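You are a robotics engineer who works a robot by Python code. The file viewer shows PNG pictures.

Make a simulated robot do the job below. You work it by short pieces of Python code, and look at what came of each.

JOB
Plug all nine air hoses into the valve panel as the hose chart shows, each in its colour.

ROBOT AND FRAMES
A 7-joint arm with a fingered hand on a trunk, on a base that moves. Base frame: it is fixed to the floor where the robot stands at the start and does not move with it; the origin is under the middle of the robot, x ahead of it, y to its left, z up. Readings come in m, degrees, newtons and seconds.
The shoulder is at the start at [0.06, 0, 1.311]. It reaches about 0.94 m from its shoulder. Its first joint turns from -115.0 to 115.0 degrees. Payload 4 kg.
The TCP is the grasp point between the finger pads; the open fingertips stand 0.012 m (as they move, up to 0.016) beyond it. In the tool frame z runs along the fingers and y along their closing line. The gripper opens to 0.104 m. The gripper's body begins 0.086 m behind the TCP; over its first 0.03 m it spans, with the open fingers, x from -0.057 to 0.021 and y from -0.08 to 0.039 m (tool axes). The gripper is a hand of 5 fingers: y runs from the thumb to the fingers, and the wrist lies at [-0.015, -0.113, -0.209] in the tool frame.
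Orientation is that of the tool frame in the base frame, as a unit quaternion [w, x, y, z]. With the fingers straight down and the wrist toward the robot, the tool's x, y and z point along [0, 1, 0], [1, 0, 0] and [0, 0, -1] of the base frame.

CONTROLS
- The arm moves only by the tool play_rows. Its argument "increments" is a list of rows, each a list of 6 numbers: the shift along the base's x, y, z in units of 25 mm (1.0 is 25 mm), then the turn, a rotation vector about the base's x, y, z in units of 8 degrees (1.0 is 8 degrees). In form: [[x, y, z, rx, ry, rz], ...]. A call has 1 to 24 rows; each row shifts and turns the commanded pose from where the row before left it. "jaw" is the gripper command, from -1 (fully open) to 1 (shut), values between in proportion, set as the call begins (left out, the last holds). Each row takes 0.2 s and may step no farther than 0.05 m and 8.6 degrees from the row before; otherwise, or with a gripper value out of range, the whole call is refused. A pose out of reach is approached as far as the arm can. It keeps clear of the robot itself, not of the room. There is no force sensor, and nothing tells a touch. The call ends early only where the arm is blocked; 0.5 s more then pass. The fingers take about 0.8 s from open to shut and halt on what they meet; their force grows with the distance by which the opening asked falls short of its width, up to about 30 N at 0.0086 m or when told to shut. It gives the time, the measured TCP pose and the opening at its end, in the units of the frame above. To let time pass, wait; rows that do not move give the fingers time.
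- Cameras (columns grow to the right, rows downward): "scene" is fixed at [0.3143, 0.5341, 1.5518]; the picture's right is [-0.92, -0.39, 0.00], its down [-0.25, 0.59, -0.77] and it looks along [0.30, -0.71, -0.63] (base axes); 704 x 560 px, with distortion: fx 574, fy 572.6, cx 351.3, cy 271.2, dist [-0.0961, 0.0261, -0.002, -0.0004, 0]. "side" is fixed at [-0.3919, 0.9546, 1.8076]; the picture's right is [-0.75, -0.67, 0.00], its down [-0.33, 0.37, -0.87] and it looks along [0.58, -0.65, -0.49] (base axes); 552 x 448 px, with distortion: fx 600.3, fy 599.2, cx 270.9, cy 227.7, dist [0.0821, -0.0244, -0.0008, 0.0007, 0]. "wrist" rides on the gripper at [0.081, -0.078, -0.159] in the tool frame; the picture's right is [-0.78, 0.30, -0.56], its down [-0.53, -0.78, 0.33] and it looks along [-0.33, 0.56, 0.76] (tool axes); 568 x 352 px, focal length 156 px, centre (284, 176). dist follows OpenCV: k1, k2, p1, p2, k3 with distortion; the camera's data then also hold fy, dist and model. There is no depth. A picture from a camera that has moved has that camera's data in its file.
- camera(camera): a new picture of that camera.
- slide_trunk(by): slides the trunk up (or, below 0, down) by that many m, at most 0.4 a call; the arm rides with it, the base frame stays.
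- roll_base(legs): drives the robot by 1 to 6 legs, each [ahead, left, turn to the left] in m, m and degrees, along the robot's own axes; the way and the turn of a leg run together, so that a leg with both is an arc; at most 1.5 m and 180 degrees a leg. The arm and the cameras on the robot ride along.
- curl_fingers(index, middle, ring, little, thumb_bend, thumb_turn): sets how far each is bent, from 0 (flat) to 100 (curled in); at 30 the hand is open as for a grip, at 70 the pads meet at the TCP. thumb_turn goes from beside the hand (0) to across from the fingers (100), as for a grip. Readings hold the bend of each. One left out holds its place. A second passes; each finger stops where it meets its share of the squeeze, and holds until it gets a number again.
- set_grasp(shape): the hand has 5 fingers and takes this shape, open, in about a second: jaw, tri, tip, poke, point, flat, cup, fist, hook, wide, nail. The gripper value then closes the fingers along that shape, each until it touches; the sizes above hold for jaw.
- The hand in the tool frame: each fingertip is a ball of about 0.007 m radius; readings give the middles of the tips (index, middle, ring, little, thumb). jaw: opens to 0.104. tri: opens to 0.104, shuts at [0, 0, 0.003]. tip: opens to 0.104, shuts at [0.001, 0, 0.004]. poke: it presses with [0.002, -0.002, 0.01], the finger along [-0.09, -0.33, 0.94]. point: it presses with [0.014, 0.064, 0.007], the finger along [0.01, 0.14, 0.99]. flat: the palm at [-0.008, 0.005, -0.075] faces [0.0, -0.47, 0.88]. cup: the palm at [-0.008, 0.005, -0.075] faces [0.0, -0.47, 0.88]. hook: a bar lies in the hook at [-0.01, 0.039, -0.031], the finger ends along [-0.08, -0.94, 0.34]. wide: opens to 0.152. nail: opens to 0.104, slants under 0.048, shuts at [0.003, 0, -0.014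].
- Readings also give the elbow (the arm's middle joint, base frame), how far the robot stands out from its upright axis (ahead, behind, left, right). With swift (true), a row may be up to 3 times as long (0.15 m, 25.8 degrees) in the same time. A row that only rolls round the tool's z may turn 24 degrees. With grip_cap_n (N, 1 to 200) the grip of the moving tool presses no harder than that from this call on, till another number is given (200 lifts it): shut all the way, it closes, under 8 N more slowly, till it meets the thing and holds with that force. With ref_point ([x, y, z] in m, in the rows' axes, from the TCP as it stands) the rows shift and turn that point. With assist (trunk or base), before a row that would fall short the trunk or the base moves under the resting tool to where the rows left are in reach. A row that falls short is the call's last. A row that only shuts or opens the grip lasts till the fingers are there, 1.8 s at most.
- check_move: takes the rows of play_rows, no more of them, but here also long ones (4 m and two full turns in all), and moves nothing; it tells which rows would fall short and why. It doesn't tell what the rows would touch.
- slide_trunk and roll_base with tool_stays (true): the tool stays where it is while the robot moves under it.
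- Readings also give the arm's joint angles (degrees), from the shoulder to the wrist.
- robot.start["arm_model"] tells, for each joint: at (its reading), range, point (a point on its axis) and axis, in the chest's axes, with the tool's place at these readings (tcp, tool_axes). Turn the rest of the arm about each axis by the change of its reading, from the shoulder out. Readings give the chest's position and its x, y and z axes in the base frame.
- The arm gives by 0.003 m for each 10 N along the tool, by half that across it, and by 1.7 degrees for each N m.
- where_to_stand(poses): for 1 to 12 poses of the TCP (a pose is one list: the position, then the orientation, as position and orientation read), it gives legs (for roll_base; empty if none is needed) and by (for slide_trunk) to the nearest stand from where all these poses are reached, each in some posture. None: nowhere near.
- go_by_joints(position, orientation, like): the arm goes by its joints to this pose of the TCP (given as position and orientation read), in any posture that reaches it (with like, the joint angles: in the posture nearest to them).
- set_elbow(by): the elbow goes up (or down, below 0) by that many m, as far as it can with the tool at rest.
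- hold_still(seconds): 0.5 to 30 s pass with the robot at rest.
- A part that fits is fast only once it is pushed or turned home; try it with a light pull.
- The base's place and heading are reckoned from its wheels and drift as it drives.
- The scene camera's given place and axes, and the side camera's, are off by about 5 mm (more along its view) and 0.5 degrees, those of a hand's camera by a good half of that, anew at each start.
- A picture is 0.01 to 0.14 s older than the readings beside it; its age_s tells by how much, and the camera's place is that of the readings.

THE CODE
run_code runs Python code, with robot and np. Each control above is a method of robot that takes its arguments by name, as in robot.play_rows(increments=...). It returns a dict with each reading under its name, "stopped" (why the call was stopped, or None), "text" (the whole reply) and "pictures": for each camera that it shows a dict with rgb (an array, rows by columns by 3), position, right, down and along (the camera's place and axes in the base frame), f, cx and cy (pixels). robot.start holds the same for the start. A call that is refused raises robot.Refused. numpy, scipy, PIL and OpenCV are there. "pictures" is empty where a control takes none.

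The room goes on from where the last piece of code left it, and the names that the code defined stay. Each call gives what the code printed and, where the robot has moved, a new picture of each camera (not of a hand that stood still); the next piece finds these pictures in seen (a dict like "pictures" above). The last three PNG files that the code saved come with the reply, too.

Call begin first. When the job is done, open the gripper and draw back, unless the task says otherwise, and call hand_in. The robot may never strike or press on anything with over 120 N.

Request:
begin()

```text
The code runs in /workdir/runs/start0.
t: 0.0
position: [0.3263, -0.3188, 1.1451]
orientation: [-0.001, 0.707, 0.707, -0.001]
grip_width: 0.1038
shape: jaw
bend: [30.0, 30.0, 30.0, 30.0, 30.0, 97.0]
fingertips: [[0.0064, 0.0581, 0.0035], [-0.0104, 0.0588, 0.0042], [-0.0279, 0.0584, 0.0001], [-0.0425, 0.0571, -0.0194], [0.0006, -0.0592, 0.0008]]
joint angles: [19.0, 39.4, -58.0, 116.3, -95.1, -65.6, 55.1]
elbow: [0.2698, -0.0709, 1.5804]
trunk travel left (down, up): [-0.891, 0.099]
robot x, y, heading: [0.0009, 0.0021, 0.0]
stands out: [0.402, 0.276, 0.276, 0.389]
chest position: [0.0013, -0.0008, 1.3102]
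chest axes: [[1.0, 0.0, -0.001], [0.0, 1.0, 0.0003], [0.001, -0.0003, 1.0]]
at 0 s; pictures: scene, wrist, side
```

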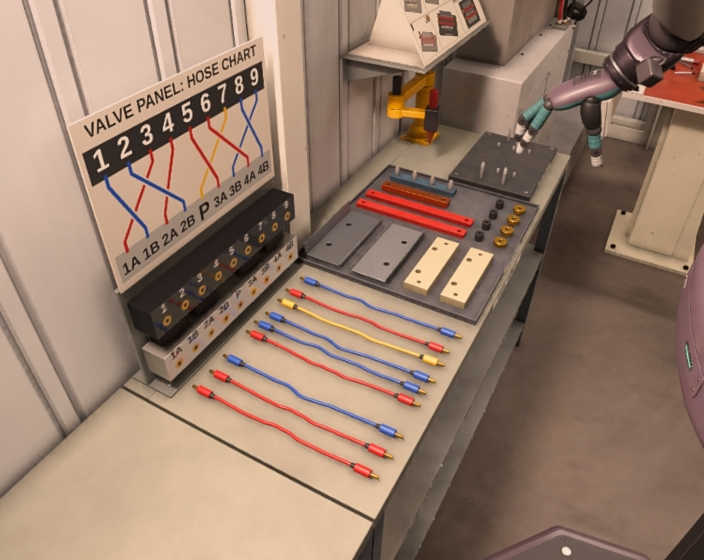

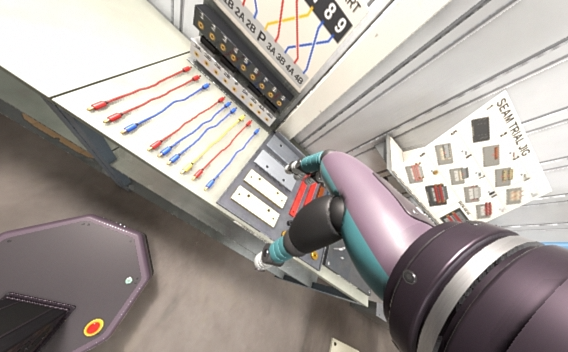

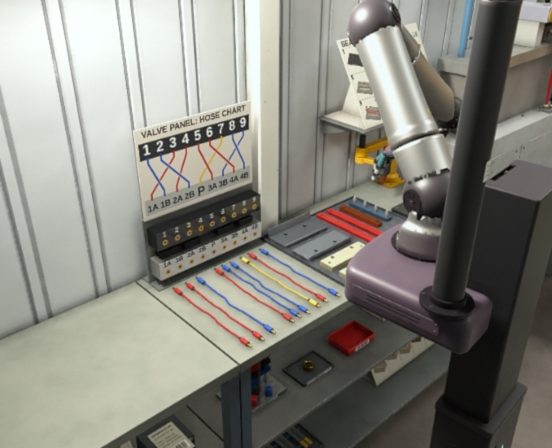

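```python
import cv2, time, json
from PIL import Image
print(robot.start.keys())
print(robot.start['arm_model'])
for k,p in robot.start['pictures'].items():
    print(k, {a:b for a,b in p.items() if a!='rgb'})
def crop(p,x0,y0,x1,y1,s,name,grid=0):
    im = p['rgb'] if isinstance(p,dict) else p
    c = cv2.resize(np.ascontiguousarray(im[y0:y1,x0:x1]),None,fx=s,fy=s,interpolation=cv2.INTER_CUBIC)
    if grid:
        for x in range((x0//grid+1)*grid,x1,grid):
            X=int((x-x0+0.5)*s); cv2.line(c,(X,0),(X,8),(0,255,0),1); cv2.putText(c,str(x),(X-12,20),0,0.4,(0,255,0),1)
        for y in range((y0//grid+1)*grid,y1,grid):
            Y=int((y-y0+0.5)*s); cv2.line(c,(0,Y),(8,Y),(0,255,0),1); cv2.putText(c,str(y),(10,Y+4),0,0.4,(0,255,0),1)
    Image.fromarray(c).save(name)
    return c
S=robot.start['pictures']
crop(S['scene'],60,30,310,300,4,'a.png',20)
crop(S['scene'],110,180,320,400,5,'b.png',20)
crop(S['scene'],170,260,480,500,4,'c.png',20)
```

```text
dict_keys(['stopped', 'text', 't', 'position', 'orientation', 'grip_width', 'shape', 'bend', 'fingertips', 'joint angles', 'elbow', 'trunk travel left (down, up)', 'robot x, y, heading', 'stands out', 'chest position', 'chest axes', 'pictures', 'arm_model'])
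{'at': [19.04, 39.4, -58.01, 116.31, -95.13, -65.57, 55.15], 'range': [[-112.0, 112.0], [-18.0, 155.0], [-147.0, 147.0], [2.0, 152.0], [-164.0, 164.0], [-115.0, 115.0], [-172.0, 172.0]], 'point': [[0.0587, 0.0004, -0.0998], [0.0586, 0.0004, 0.0002], [0.1216, -0.0213, 0.0814], [0.2684, -0.072, 0.2709], [0.2497, -0.1556, 0.1987], [0.2101, -0.3334, 0.0455], [0.2523, -0.3334, -0.0104]], 'axis': [[0.001, -0.0003, -1.0], [0.3262, 0.9453, 0.0], [0.5993, -0.2068, 0.7734], [0.7929, 0.2868, -0.5377], [-0.1665, -0.7468, -0.6438], [-0.6547, 0.572, -0.4942], [0.6025, 0.0001, -0.7981]], 'slides': [False, False, False, False, False, False, False], 'tcp': [0.3238, -0.3183, -0.1636], 'tool_axes': [[0.0005, 1.0, 0.0004], [1.0, -0.0005, 0.0009], [0.0009, 0.0004, -1.0]]}
scene {'position': array([0.3143, 0.5341, 1.5518]), 'right': array([-0.9223, -0.3865,  0.    ]), 'down': array([-0.2453,  0.5854, -0.7728]), 'along': array([ 0.2987, -0.7127, -0.6347]), 'f': 574.0, 'cx': 351.3, 'cy': 271.2, 'fy': 572.6, 'dist': array([-0.0961,  0.0261, -0.002 , -0.0004,  0.    ]), 'model': 'radial', 'age_s': 0.027}
wrist {'position': array([ 0.2479, -0.2377,  1.3072]), 'right': array([ 0.2966, -0.777 ,  0.5552]), 'down': array([-0.7776, -0.534 , -0.332 ]), 'along': array([ 0.5544, -0.3334, -0.7625]), 'f': 156.0, 'cx': 284.0, 'cy': 176.0, 'age_s': 0.026}
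side {'position': array([-0.3919,  0.9546,  1.8076]), 'right': array([-0.7466, -0.6652,  0.    ]), 'down': array([-0.3265,  0.3664, -0.8713]), 'along': array([ 0.5796, -0.6505, -0.4908]), 'f': 600.3, 'cx': 270.9, 'cy': 227.7, 'fy': 599.2, 'dist': array([ 0.0821, -0.0244, -0.0008,  0.0007,  0.    ]), 'model': 'radial', 'age_s': 0.047}
at 0 s; pictures: a.png, b.png, c.png
```

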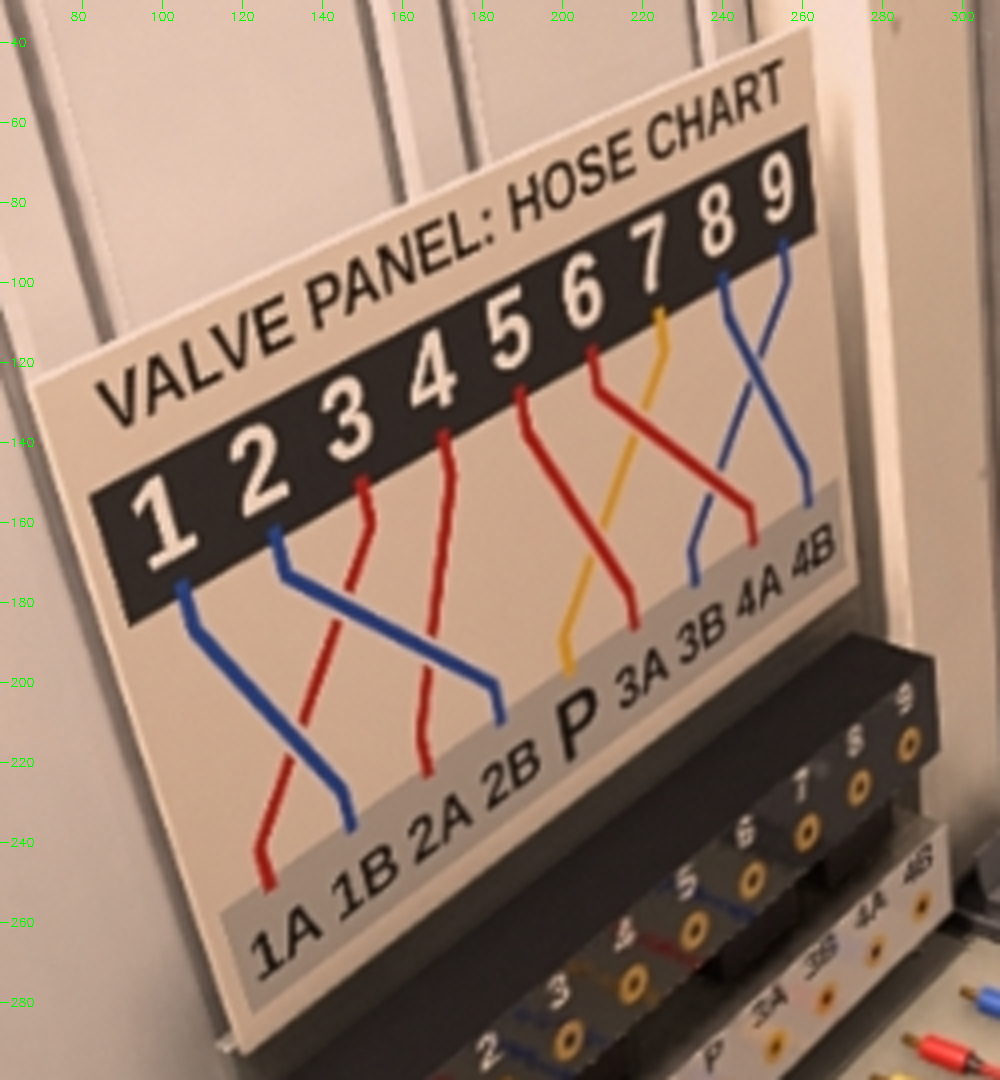

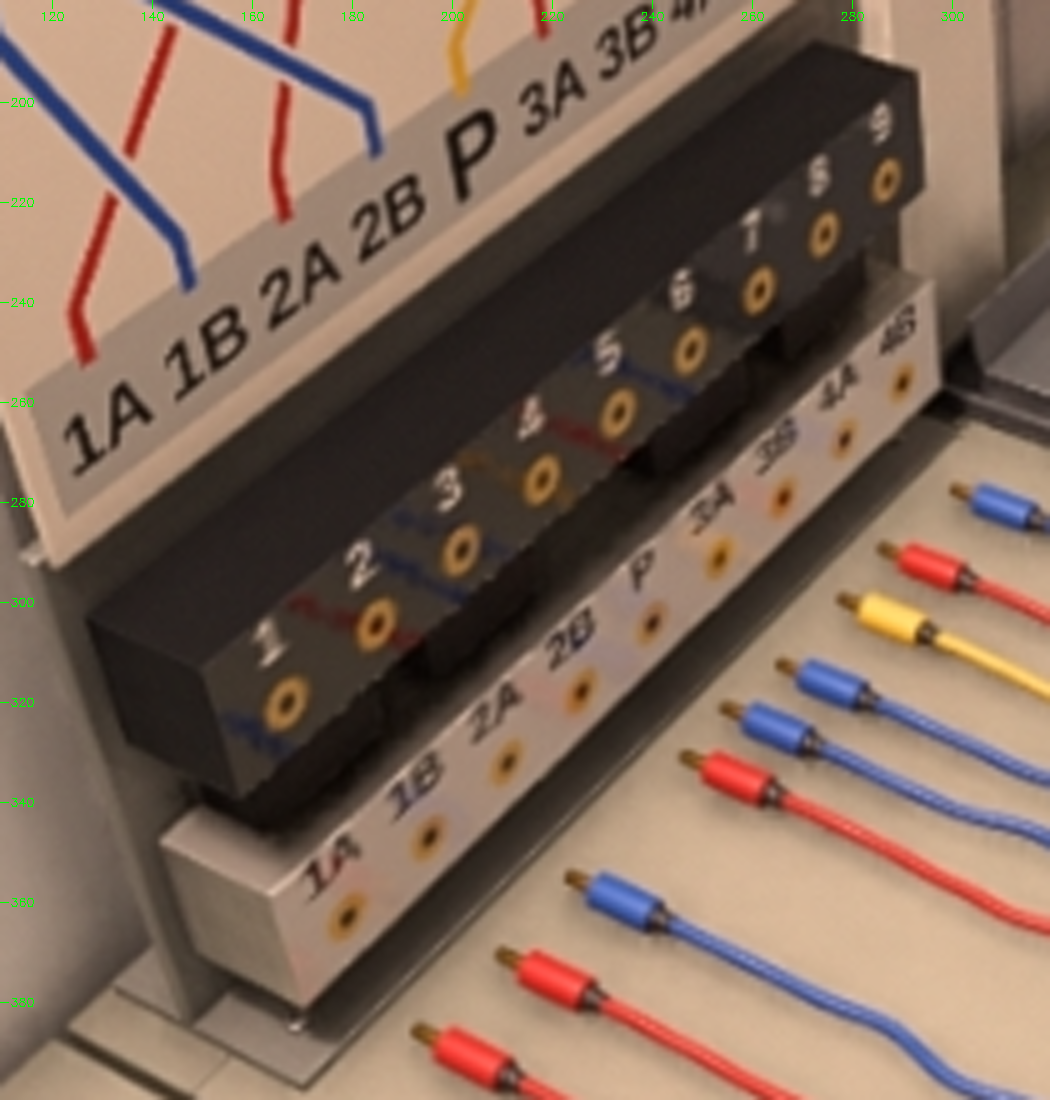

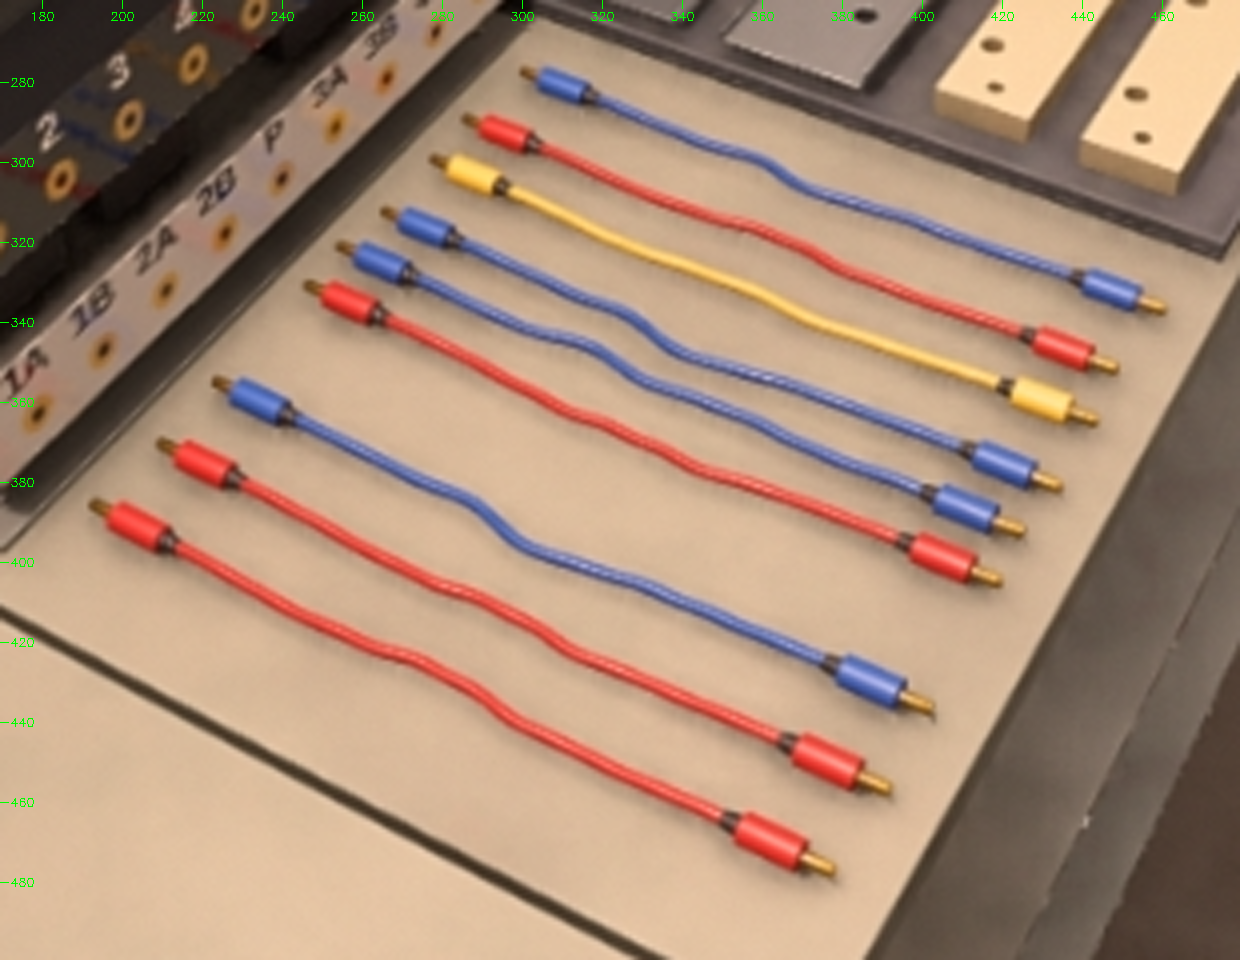

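```python
crop(S['side'],135,180,275,300,8,'a.png',10)
crop(S['side'],160,235,350,360,6,'b.png',10)
crop(S['wrist'],80,0,310,200,5,'c.png',10)
```

```text
at 0 s; pictures: a.png, b.png, c.png
```

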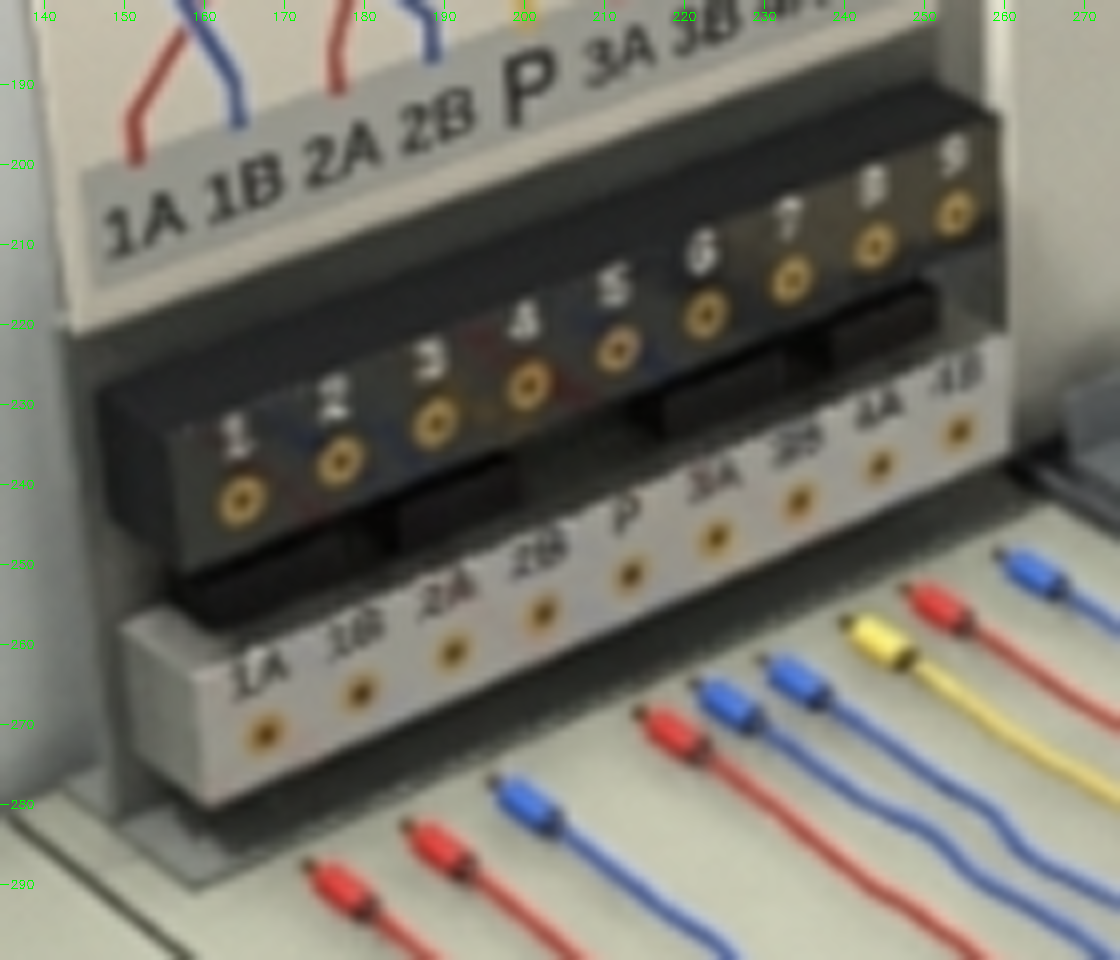

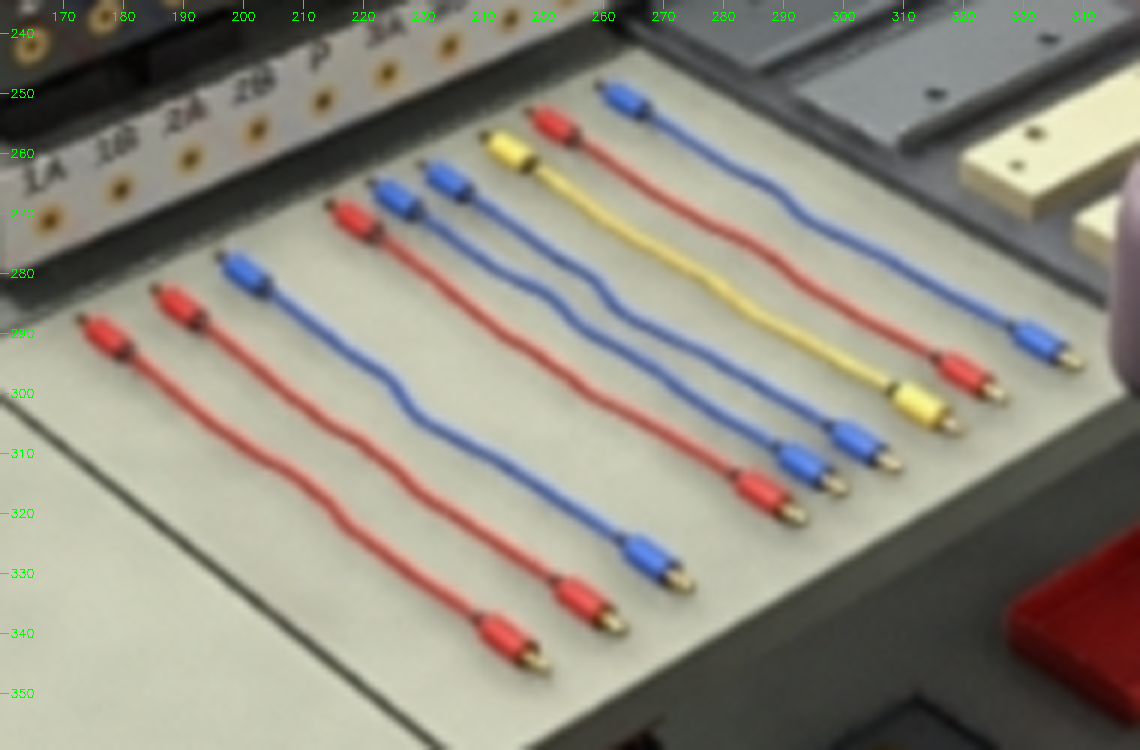

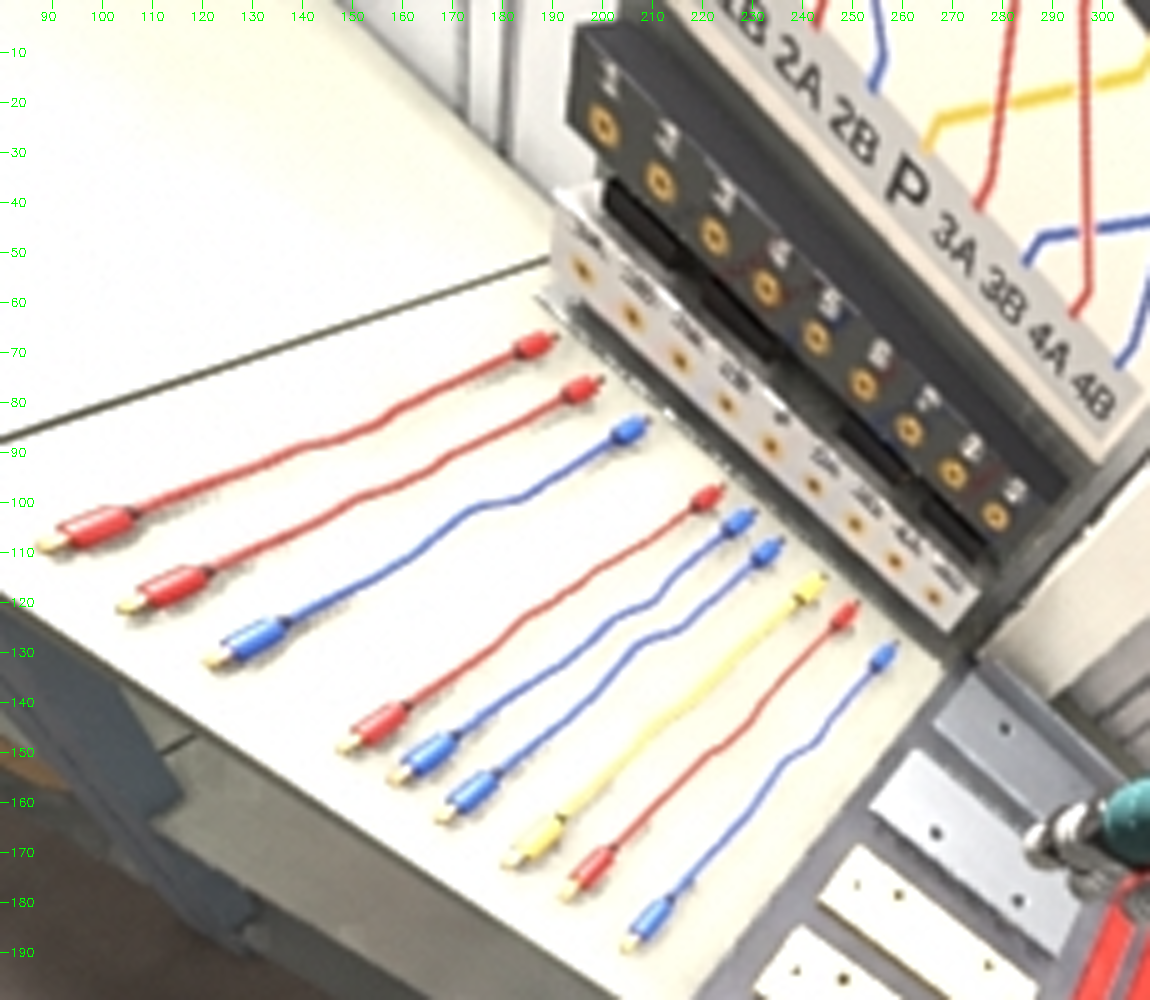

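```python
from scipy.spatial.transform import Rotation as Rot
from scipy.optimize import least_squares
np.set_printoptions(precision=4,suppress=True,linewidth=160)
def camR(p):
    M=np.array([p['right'],p['down'],p['along']],float)
    u,s,vt=np.linalg.svd(M); return u@vt
def Kd(p):
    K=np.array([[p['f'],0,p['cx']],[0,p.get('fy',p['f']),p['cy']],[0,0,1.]])
    return K, np.array(p.get('dist',np.zeros(5)),float)
def proj(p,X):
    X=np.atleast_2d(X); c=(X-p['position'])@camR(p).T
    K,d=Kd(p)
    x=c[:,0]/c[:,2]; y=c[:,1]/c[:,2]; r2=x*x+y*y
    k=1+d[0]*r2+d[1]*r2*r2+d[4]*r2**3
    xd=x*k+2*d[2]*x*y+d[3]*(r2+2*x*x); yd=y*k+d[2]*(r2+2*y*y)+2*d[3]*x*y
    return np.stack([K[0,0]*xd+K[0,2],K[1,1]*yd+K[1,2]],1)
def ray(p,uv):
    K,d=Kd(p)
    n=cv2.undistortPoints(np.array(uv,float).reshape(-1,1,2),K,d).reshape(-1,2)
    v=np.c_[n,np.ones(len(n))]@camR(p)
    v/=np.linalg.norm(v,axis=1,keepdims=True)
    return v[0] if np.ndim(uv)==1 else v
def tri(obs):
    A=np.zeros((3,3));b=np.zeros(3)
    for p,uv in obs:
        v=ray(p,uv);M=np.eye(3)-np.outer(v,v);A+=M;b+=M@p['position']
    X=np.linalg.solve(A,b)
    return X,[np.round(proj(p,X)[0]-uv,1) for p,uv in obs]
def onplane(p,uv,ax,val):
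    v=ray(p,uv); t=(val-p['position'][ax])/v[...,ax]
    return p['position']+v*np.asarray(t)[...,None]
def un(pts,x0,y0,s): return (np.array(pts,float)+0.5)/s-0.5+[x0,y0]
sc_up=un([(287,703),(377,624),(462,551),(542,480),(619,413),(690,350),(759,290),(824,233),(886,180)],110,180,5)
sc_lo=un([(348,917),(430,837),(508,763),(582,692),(652,623),(720,559),(784,498),(845,439),(903,383)],110,180,5)
sd_up=un([(242,499),(341,460),(436,423),(529,386),(619,350),(706,315),(792,279),(875,246),(956,213)],135,180,8)
sd_lo=un([(266,734),(361,693),(454,653),(544,614),(631,576),(717,538),(799,501),(880,466),(960,431)],135,180,8)
wr_up=un([(603,126),(660,182),(714,236),(766,288),(816,337),(864,384),(909,429),(953,473),(995,515)],80,0,5)
wr_lo=un([(583,270),(632,316),(680,360),(727,403),(771,444),(814,484),(855,523),(895,560),(933,595)],80,0,5)
for a,b,c in [(sc_up,sd_up,wr_up),(sc_lo,sd_lo,wr_lo)]:
    for i in range(9):
        print(*tri([(S['scene'],a[i]),(S['side'],b[i]),(S['wrist'],c[i])]))
sc_far=un([(136,524),(203,463),(258,400),(348,302),(378,262),(424,226),(473,174),(503,132),(562,85)],170,260,4)
sc_near=un([(771,842),(828,763),(870,682),(943,561),(965,509),(1003,464),(1042,401),(1064,350),(1111,290)],170,260,4)
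sd_far=un([(105,335),(178,304),(244,272),(352,218),(396,198),(447,180),(509,151),(555,125),(623,99)],160,235,6)
sd_near=un([(505,637),(582,602),(648,558),(761,492),(803,465),(856,442),(920,406),(964,373),(1040,342)],160,235,6)
wr_far=un([(535,346),(580,389),(630,431),(707,497),(738,522),(766,553),(808,588),(845,615),(882,657)],80,0,5)
wr_near=un([(96,526),(173,587),(252,639),(379,722),(428,754),(473,793),(540,840),(594,868),(652,919)],80,0,5)
for a,b,c in [(sc_far,sd_far,wr_far),(sc_near,sd_near,wr_near)]:
    for i in range(9):
        print(*tri([(S['scene'],a[i]),(S['side'],b[i]),(S['wrist'],c[i])]))
```

```text
[0.8165 0.0609 0.9366] [array([ 2.9, -0.6]), array([-2.2, -1.3]), array([-0.4,  1.4])]
[0.8121 0.0193 0.9364] [array([ 2.8, -0.6]), array([-2.3, -1.3]), array([-0.5,  1.4])]
[ 0.8078 -0.0219  0.9357] [array([ 2.7, -0.7]), array([-2.3, -1.3]), array([-0.5,  1.5])]
[ 0.8036 -0.0636  0.9353] [array([ 2.7, -0.6]), array([-2.3, -1.3]), array([-0.5,  1.4])]
[ 0.7992 -0.1052  0.9352] [array([ 2.5, -0.6]), array([-2.3, -1.3]), array([-0.6,  1.4])]
[ 0.7954 -0.1468  0.9348] [array([ 2.4, -0.7]), array([-2.3, -1.3]), array([-0.6,  1.4])]
[ 0.7904 -0.188   0.9352] [array([ 2.5, -0.8]), array([-2.3, -1.1]), array([-0.6,  1.3])]
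[ 0.7863 -0.2298  0.9347] [array([ 2.4, -0.7]), array([-2.3, -1.1]), array([-0.6,  1.3])]
[ 0.7819 -0.2713  0.9343] [array([ 2.3, -0.8]), array([-2.3, -1. ]), array([-0.5,  1.3])]
[0.8168 0.0612 0.8371] [array([ 2.7, -0.3]), array([-2.4, -1.4]), array([-0.4,  1.3])]
[0.8122 0.02   0.837 ] [array([ 2.7, -0.2]), array([-2.3, -1.4]), array([-0.3,  1.2])]
[ 0.8078 -0.0214  0.8366] [array([ 2.6, -0.4]), array([-2.4, -1.4]), array([-0.4,  1.3])]
[ 0.804  -0.0632  0.8359] [array([ 2.5, -0.5]), array([-2.4, -1.4]), array([-0.5,  1.3])]
[ 0.7997 -0.1046  0.8357] [array([ 2.4, -0.4]), array([-2.4, -1.4]), array([-0.4,  1.3])]
[ 0.7952 -0.1464  0.8353] [array([ 2.3, -0.6]), array([-2.4, -1.2]), array([-0.5,  1.3])]
[ 0.7911 -0.1881  0.8347] [array([ 2.2, -0.6]), array([-2.3, -1.1]), array([-0.4,  1.2])]
[ 0.787  -0.23    0.8342] [array([ 2.1, -0.6]), array([-2.3, -1.1]), array([-0.4,  1.2])]
[ 0.7821 -0.2712  0.8345] [array([ 2.1, -0.6]), array([-2.4, -1. ]), array([-0.4,  1.2])]
[0.7756 0.0651 0.789 ] [array([ 2.7, -0. ]), array([-2.1, -1. ]), array([-0. ,  0.9])]
[0.7676 0.0253 0.7898] [array([ 2.6, -0.3]), array([-2.1, -0.9]), array([-0.1,  0.9])]
[ 0.7657 -0.0164  0.7885] [array([ 2.4, -0.3]), array([-2.2, -0.9]), array([-0.1,  0.9])]
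[ 0.7598 -0.0856  0.7884] [array([ 2.2, -0.5]), array([-2. , -0.7]), array([-0.1,  0.8])]
[ 0.7589 -0.1144  0.7878] [array([ 2.7, -0.2]), array([-2.4, -0.9]), array([-0.1,  0.9])]
[ 0.7512 -0.1447  0.7872] [array([ 2.4, -0.1]), array([-2.2, -0.8]), array([-0. ,  0.8])]
[ 0.7467 -0.1862  0.7878] [array([ 2.2, -0.2]), array([-2.3, -0.9]), array([-0.2,  1. ])]
[ 0.7483 -0.2222  0.7864] [array([ 2.3, -0.5]), array([-2.5, -0.9]), array([-0.2,  1.1])]
[ 0.7374 -0.2664  0.7859] [array([ 2. , -0.2]), array([-2.1, -0.6]), array([-0.1,  0.8])]
[0.4734 0.0993 0.7889] [array([ 3.3, -0.3]), array([-2.6, -0.6]), array([0.6, 1.1])]
[0.4661 0.0585 0.7873] [array([ 3.2, -0.1]), array([-2.6, -0.7]), array([0.6, 1.1])]
[0.4636 0.0178 0.7878] [array([3.4, 0. ]), array([-2.5, -0.5]), array([0.7, 0.8])]
[ 0.4576 -0.052   0.7866] [array([ 2.8, -0.7]), array([-2.6, -0.3]), array([0.3, 1.1])]
[ 0.4568 -0.081   0.7862] [array([3.2, 0. ]), array([-2.6, -0.4]), array([0.6, 0.8])]
[ 0.4499 -0.1118  0.7852] [array([ 2.9, -0.1]), array([-2.5, -0.3]), array([0.6, 0.8])]
[ 0.4458 -0.1554  0.7832] [array([ 2.6, -0.3]), array([-2.3, -0.1]), array([0.5, 0.7])]
[ 0.4461 -0.1894  0.7836] [array([ 2.3, -0.6]), array([-2.4,  0. ]), array([0.3, 0.9])]
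[ 0.4359 -0.2355  0.7824] [array([ 2.6, -0.3]), array([-2.6, -0.1]), array([0.5, 0.9])]
at 0 s; pictures: none, as the robot has not moved
```

```python
def q2R(q): return Rot.from_quat([q[1],q[2],q[3],q[0]]).as_matrix()
def R2q(R):
    q=Rot.from_matrix(R).as_quat(); return [float(q[3]),float(q[0]),float(q[1]),float(q[2])]
st={'r':robot.start}
def upd(r):
    if 'position' in r: st['r']=r
    if r.get('stopped'): print('STOPPED:',r['stopped'])
    return r
def pose(): return np.array(st['r']['position']),q2R(st['r']['orientation'])
def toolR(yaw,lean,roll=0):
    # pin direction has heading yaw (deg); tool x toward pin (and up), tool z down and forward by lean
    R0=np.array([[1,0,0],[0,-1,0],[0,0,-1.]])
    return Rot.from_euler('z',yaw,degrees=True).as_matrix()@Rot.from_euler('x',roll,degrees=True).as_matrix()@Rot.from_euler('y',-lean,degrees=True).as_matrix()@R0
def rows_to(p0,R0,p1,R1,step=0.03,ang=7,n=None):
    d=np.array(p1)-p0; rv=Rot.from_matrix(R1@R0.T).as_rotvec(degrees=True)
    if n is None: n=max(1,int(np.ceil(np.linalg.norm(d)/step)),int(np.ceil(np.linalg.norm(rv)/ang)))
    return [list(map(float,np.r_[d/n/0.025,rv/n/8]))]*n
print(toolR(0,30))
for nm,p,R in [('ins lo L',[0.80,0.06,0.836],toolR(-6,35)),('ins lo R',[0.765,-0.27,0.836],toolR(-6,35)),
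               ('ins up L',[0.80,0.06,0.936],toolR(-6,35)),('ins up R',[0.765,-0.27,0.936],toolR(-6,35)),
               ('near L',[0.51,0.09,0.79],toolR(174,30)),('near R',[0.48,-0.24,0.79],toolR(174,30)),
               ('near M 45',[0.5,-0.1,0.79],toolR(174,45))]:
    print(nm, robot.where_to_stand(poses=[list(p)+R2q(R)])['text'])
p0,R0=pose()
r=robot.check_move(increments=rows_to(p0,R0,[0.55,-0.05,1.1],toolR(-6,35)))
print(r['text'])
```

```text
[[ 0.866  0.     0.5  ]
 [ 0.    -1.     0.   ]
 [ 0.5    0.    -0.866]]
ins lo L legs: [[0.075, 0.075, 0.0]]
by: -0.3
ins lo R legs: [[0.075, -0.075, 0.0]]
by: -0.1
ins up L legs: [[0.075, 0.075, 0.0]]
by: -0.2
ins up R legs: [[0.075, -0.075, 0.0]]
by: 0.0
near L legs: [[0.075, 0.0, 0.0]]
by: -0.1
near R legs: [[0.075, -0.075, 0.0]]
by: -0.2
near M 45 legs: [[0.075, -0.075, 0.0]]
by: -0.2
every row is in reach
fingertips at the last pose, as now bent (base frame): [[0.549, -0.109, 1.102], [0.536, -0.108, 1.092], [0.519, -0.106, 1.085], [0.497, -0.102, 1.092], [0.556, 0.008, 1.1]]
at 0 s; pictures: scene, wrist, side
```

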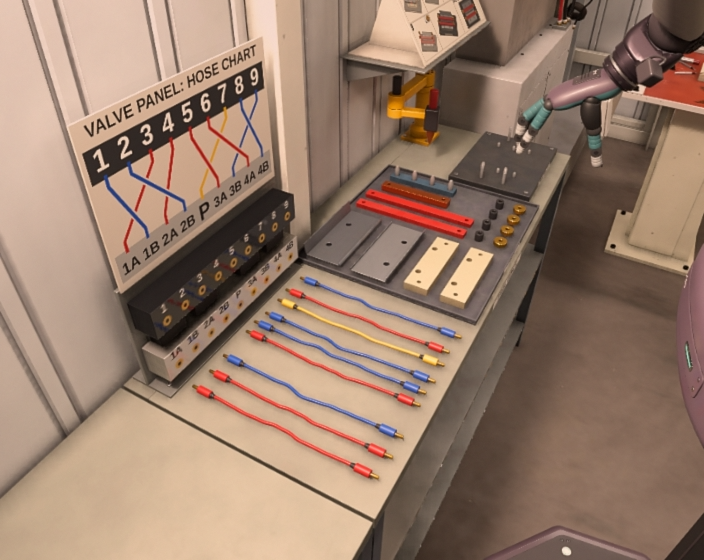

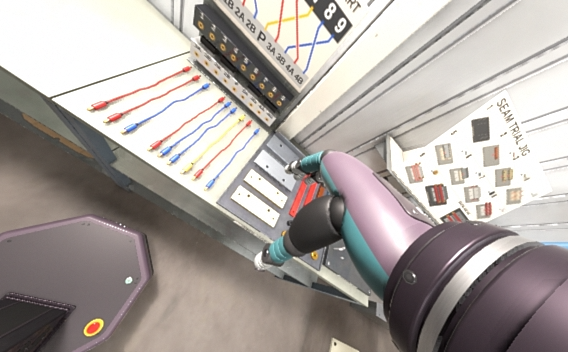

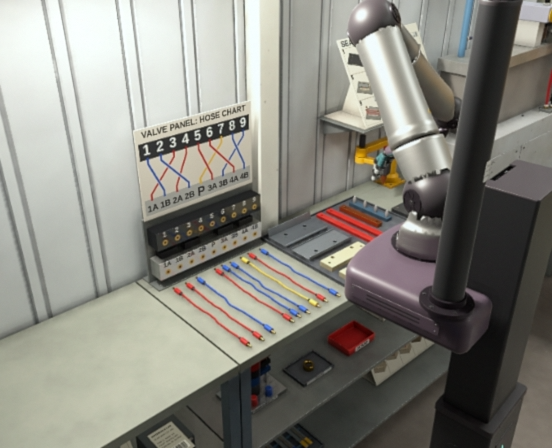

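```python
AM=robot.start['arm_model']
AX=np.array(AM['axis']);AX/=np.linalg.norm(AX,axis=1,keepdims=True);PT=np.array(AM['point']);Q0=np.array(AM['at']);RG=np.array(AM['range'])
TA=np.array(AM['tool_axes']).T; TC=np.array(AM['tcp'])
def rodr(a,t):
    K=np.array([[0,-a[2],a[1]],[a[2],0,-a[0]],[-a[1],a[0],0]]);return np.eye(3)+np.sin(t)*K+(1-np.cos(t))*K@K
def fk(q,ch):
    R=np.eye(3);t=np.array(ch,float);pts=[]
    for i in range(7):
        pts.append(R@PT[i]+t)
        Ri=rodr(AX[i],np.radians(q[i]-Q0[i])); t=t+R@(PT[i]-Ri@PT[i]); R=R@Ri
    return R@TC+t,R@TA,np.array(pts)
def ik(p,R,ch,q0,w=1e-4):
    def f(q):
        a,b,_=fk(q,ch); return np.r_[(a-p)*10,Rot.from_matrix(b@R.T).as_rotvec(),w*(q-q0)]
    s=least_squares(f,np.clip(q0,RG[:,0]+1,RG[:,1]-1),bounds=(RG[:,0],RG[:,1]),max_nfev=60)
    return s.x,np.linalg.norm(s.fun[:6])
rng=np.random.default_rng(0)
def iks(p,R,ch,n=14):
    out=[]
    for k in range(n):
        q,e=ik(np.array(p),R,ch,rng.uniform(RG[:,0]*0.8,RG[:,1]*0.8),1e-5)
        if e<3e-3:
            m=np.min(np.minimum(q-RG[:,0],RG[:,1]-q)); out.append((m,q,fk(q,ch)[2][3]))
    out.sort(key=lambda x:-x[0]); return out
ch=[0.05,-0.0,1.15]
t0=time.time()
for nm,p,R in [('ins lo L',[0.80,0.06,0.836],toolR(-6,35)),('ins up R',[0.765,-0.27,0.936],toolR(-6,35)),
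               ('near L',[0.53,0.09,0.79],toolR(174,35)),('near R',[0.50,-0.24,0.79],toolR(174,35))]:
    print(nm)
    for m,q,e in iks(p,R,ch)[:5]: print('  ',round(m),np.round(q),np.round(e,2))
print(time.time()-t0)
```

```text
ins lo L
   53 [-13.  77.  10.  55. 107. -60. -10.] [0.44 0.08 1.23]
   49 [ -7.  79.  24.  55.  94. -66.  -9.] [0.45 0.04 1.22]
   49 [-17.  77.   2.  55. 115. -56. -12.] [0.43 0.1  1.23]
   48 [-45.  98. -74.  55.  37.  47. 124.] [0.35 0.25 1.1 ]
   44 [ -46.  111.  -99.   55. -112.  -58.  -65.] [0.34 0.24 1.03]
ins up R
   72 [-18.  77. -63.  74.  49.  21.  74.] [0.43 0.1  1.23]
   71 [-12.  69. -48.  74.  10.  16. 101.] [0.43 0.07 1.27]
   68 [ 19.  58.   7.  74.  96. -36. -22.] [ 0.39 -0.1   1.33]
   67 [ 33.  62.  31.  74.  80. -48. -23.] [ 0.37 -0.17  1.31]
   65 [ 17.  58.   4.  74.  99. -34. -22.] [ 0.39 -0.09  1.33]
near L
   46 [ 33.  91.  54.  69. -22.  69. -67.] [ 0.4  -0.19  1.14]
   45 [ 35.  94.  59.  69. -29.  70. -63.] [ 0.39 -0.2   1.13]
   38 [  -0.   76.   -7.   69.   47.   77. -104.] [0.45 0.   1.24]
   36 [ 40. 106.  78.  69. -51.  79. -53.] [ 0.37 -0.22  1.05]
   29 [ 41. 115.  91.  69. 115. -86. 132.] [ 0.35 -0.21  1.  ]
near R
   17 [  42.   89.   18.   39.    0.   98. -106.] [ 0.37 -0.23  1.16]
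   17 [  40.   88.   13.   39.    6.   98. -108.] [ 0.38 -0.22  1.16]
   15 [ 50.  93.  43.  39. -23. 100. -97.] [ 0.34 -0.27  1.13]
   14 [  32.   88.  -10.   39.   27.  101. -116.] [ 0.4  -0.19  1.16]
   13 [  30.   89.  -18.   39. -146. -102.   62.] [ 0.41 -0.17  1.16]
12.689632415771484
at 0 s; pictures: none, as the robot has not moved
```

```python
def play(rows,**kw):
    r=None
    for i in range(0,len(rows),24):
        r=upd(robot.play_rows(increments=rows[i:i+24],**kw))
        if r.get('stopped'): break
    return r
def move(p,R=None,step=0.03,ang=7,n=None,**kw):
    p0,R0=pose()
    if R is None: R=R0
    return play(rows_to(p0,R0,p,R,step,ang,n),**kw)
def err(p,R):
    p0,R0=pose(); return np.round((p0-p)*1000,1),np.round(Rot.from_matrix(R0@R.T).as_rotvec(degrees=True),2)
def cam(c): 
    r=upd(robot.camera(camera=c)); return r['pictures'][c]
P=np.array([0.5,0.0,1.15]);R=toolR(90,0)
p0,R0=pose()
r=move(P,R)
print(r['text'],r['pictures'].keys())
print(err(P,R))
```

```text
t: 3.5
position: [0.5013, 0.0014, 1.153]
orientation: [0.001, 0.707, 0.707, 0.0]
grip_width: 0.1038
shape: jaw
bend: [30.0, 30.0, 30.0, 30.0, 30.0, 97.0]
fingertips: [[0.0064, 0.0581, 0.0035], [-0.0104, 0.0588, 0.0042], [-0.0279, 0.0584, 0.0001], [-0.0425, 0.0571, -0.0194], [0.0006, -0.0592, 0.0008]]
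joint angles: [-37.0, 25.8, -45.6, 123.7, -85.0, -17.8, 91.8]
elbow: [0.1849, 0.0909, 1.624]
joints allow a turn about the tool's z of: [10.0, -340.0]
trunk travel left (down, up): [-0.891, 0.099]
robot x, y, heading: [0.0009, 0.0021, 0.0]
stands out: [0.577, 0.276, 0.276, 0.276]
chest position: [0.0016, 0.0015, 1.3112]
chest axes: [[1.0, 0.0, -0.0012], [0.0, 1.0, -0.0009], [0.0012, 0.0009, 1.0]] dict_keys([])
(array([1.3, 1.4, 3. ]), array([-0.08, -0.08,  0.  ]))
at 4 s; pictures: scene, wrist, side
```

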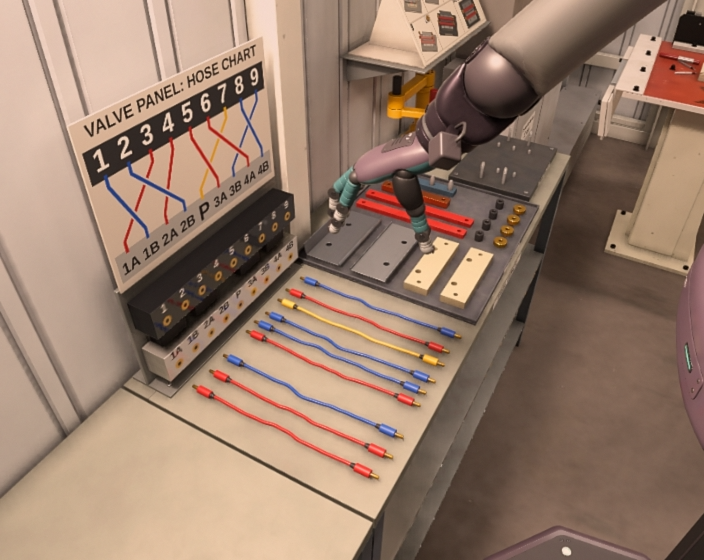

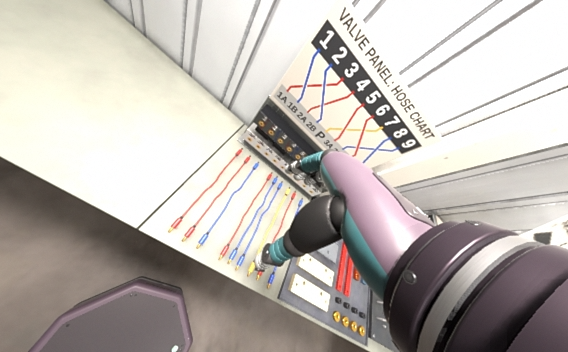

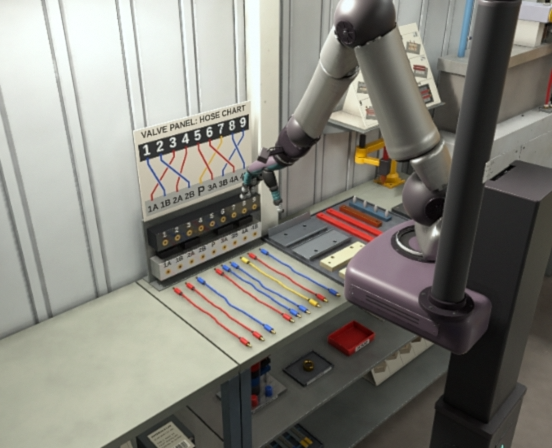

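```python
P=np.array([0.46,0.24,1.28]);R=toolR(90,0)
r=move(P,R); print(err(P,R))
Z=[[0,0,0,0,0,0]]
def around(p,X,h,s):
    u=proj(p,X)[0]; x0=int(round(u[0]))-h;y0=int(round(u[1]))-h
    im=cv2.copyMakeBorder(p['rgb'],400,400,400,400,cv2.BORDER_CONSTANT)
    return cv2.resize(np.ascontiguousarray(im[y0+400:y0+400+2*h,x0+400:x0+400+2*h]),None,fx=s,fy=s,interpolation=cv2.INTER_CUBIC)
A=[];B=[]
for sh in ['tip','tri','nail']:
    r=upd(robot.set_grasp(shape=sh)); print(sh,r['bend'],r['fingertips'])
    a=[];b=[]
    for j in [0.4,0.7]:
        r=play(Z*4,jaw=j); print(j,r['grip_width'],r['bend'],r['fingertips'])
        p,R_=pose()
        a.append(around(cam('scene'),p+[0,0,0.04],100,2)); b.append(around(cam('wrist'),p,50,4))
    A.append(np.vstack(a));B.append(np.vstack(b))
Image.fromarray(np.hstack(A)).save('a.png');Image.fromarray(np.hstack(B)).save('b.png')
```

```text
(array([-1.7, -1.1, -2.7]), array([-0.08, -0.24,  0.  ]))
tip [31.0, 92.0, 93.0, 93.0, 30.0, 97.0] [[0.0011, 0.0584, 0.0028], [-0.0084, -0.0022, -0.0454], [-0.0255, -0.0077, -0.0521], [-0.0371, -0.0089, -0.0567], [0.0006, -0.0592, 0.0008]]
0.4 0.0327 [58.0, 93.0, 95.0, 96.0, 58.0, 100.0] [[0.0018, 0.0219, 0.0041], [-0.0084, -0.0039, -0.047], [-0.0255, -0.0072, -0.0551], [-0.0365, -0.0072, -0.0619], [0.0005, -0.0228, 0.0033]]
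0.7 0.0168 [64.0, 93.0, 95.0, 96.0, 63.0, 100.0] [[0.0005, 0.0153, 0.0038], [-0.0084, -0.0039, -0.047], [-0.0255, -0.0072, -0.0551], [-0.0371, -0.0084, -0.0612], [-0.0003, -0.016, 0.0031]]
tri [30.0, 35.0, 95.0, 96.0, 34.0, 97.0] [[0.0077, 0.0579, 0.003], [-0.009, 0.0533, 0.0041], [-0.0255, -0.0072, -0.0551], [-0.0371, -0.0084, -0.0612], [0.0001, -0.0583, 0.0022]]
0.4 0.0304 [58.0, 58.0, 95.0, 96.0, 59.0, 100.0] [[0.0081, 0.0221, 0.0034], [-0.0093, 0.0229, 0.0041], [-0.0255, -0.0072, -0.0551], [-0.0357, -0.0081, -0.0622], [0.001, -0.0239, 0.0032]]
0.7 0.0135 [63.0, 64.0, 95.0, 96.0, 64.0, 100.0] [[0.0086, 0.015, 0.0049], [-0.0092, 0.0149, 0.0036], [-0.0255, -0.0072, -0.0551], [-0.0357, -0.0081, -0.0622], [0.0007, -0.0161, 0.0032]]
nail [31.0, 91.0, 95.0, 96.0, 34.0, 98.0] [[0.0007, 0.0573, 0.0028], [-0.0091, -0.0052, -0.0443], [-0.0255, -0.0072, -0.0551], [-0.0357, -0.0081, -0.0622], [-0.0002, -0.0592, 0.0016]]
0.4 0.0319 [70.0, 93.0, 95.0, 96.0, 50.0, 100.0] [[0.0028, 0.0231, -0.0138], [-0.0086, -0.004, -0.0464], [-0.0255, -0.0072, -0.0551], [-0.0357, -0.0081, -0.0622], [0.0018, -0.0224, -0.015]]
0.7 0.0161 [73.0, 93.0, 95.0, 96.0, 50.0, 100.0] [[0.002, 0.0151, -0.0137], [-0.0086, -0.004, -0.0464], [-0.0255, -0.0072, -0.0551], [-0.0357, -0.0081, -0.0622], [0.0027, -0.0153, -0.0151]]
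at 22 s; pictures: scene, wrist, side, a.png, b.png
```

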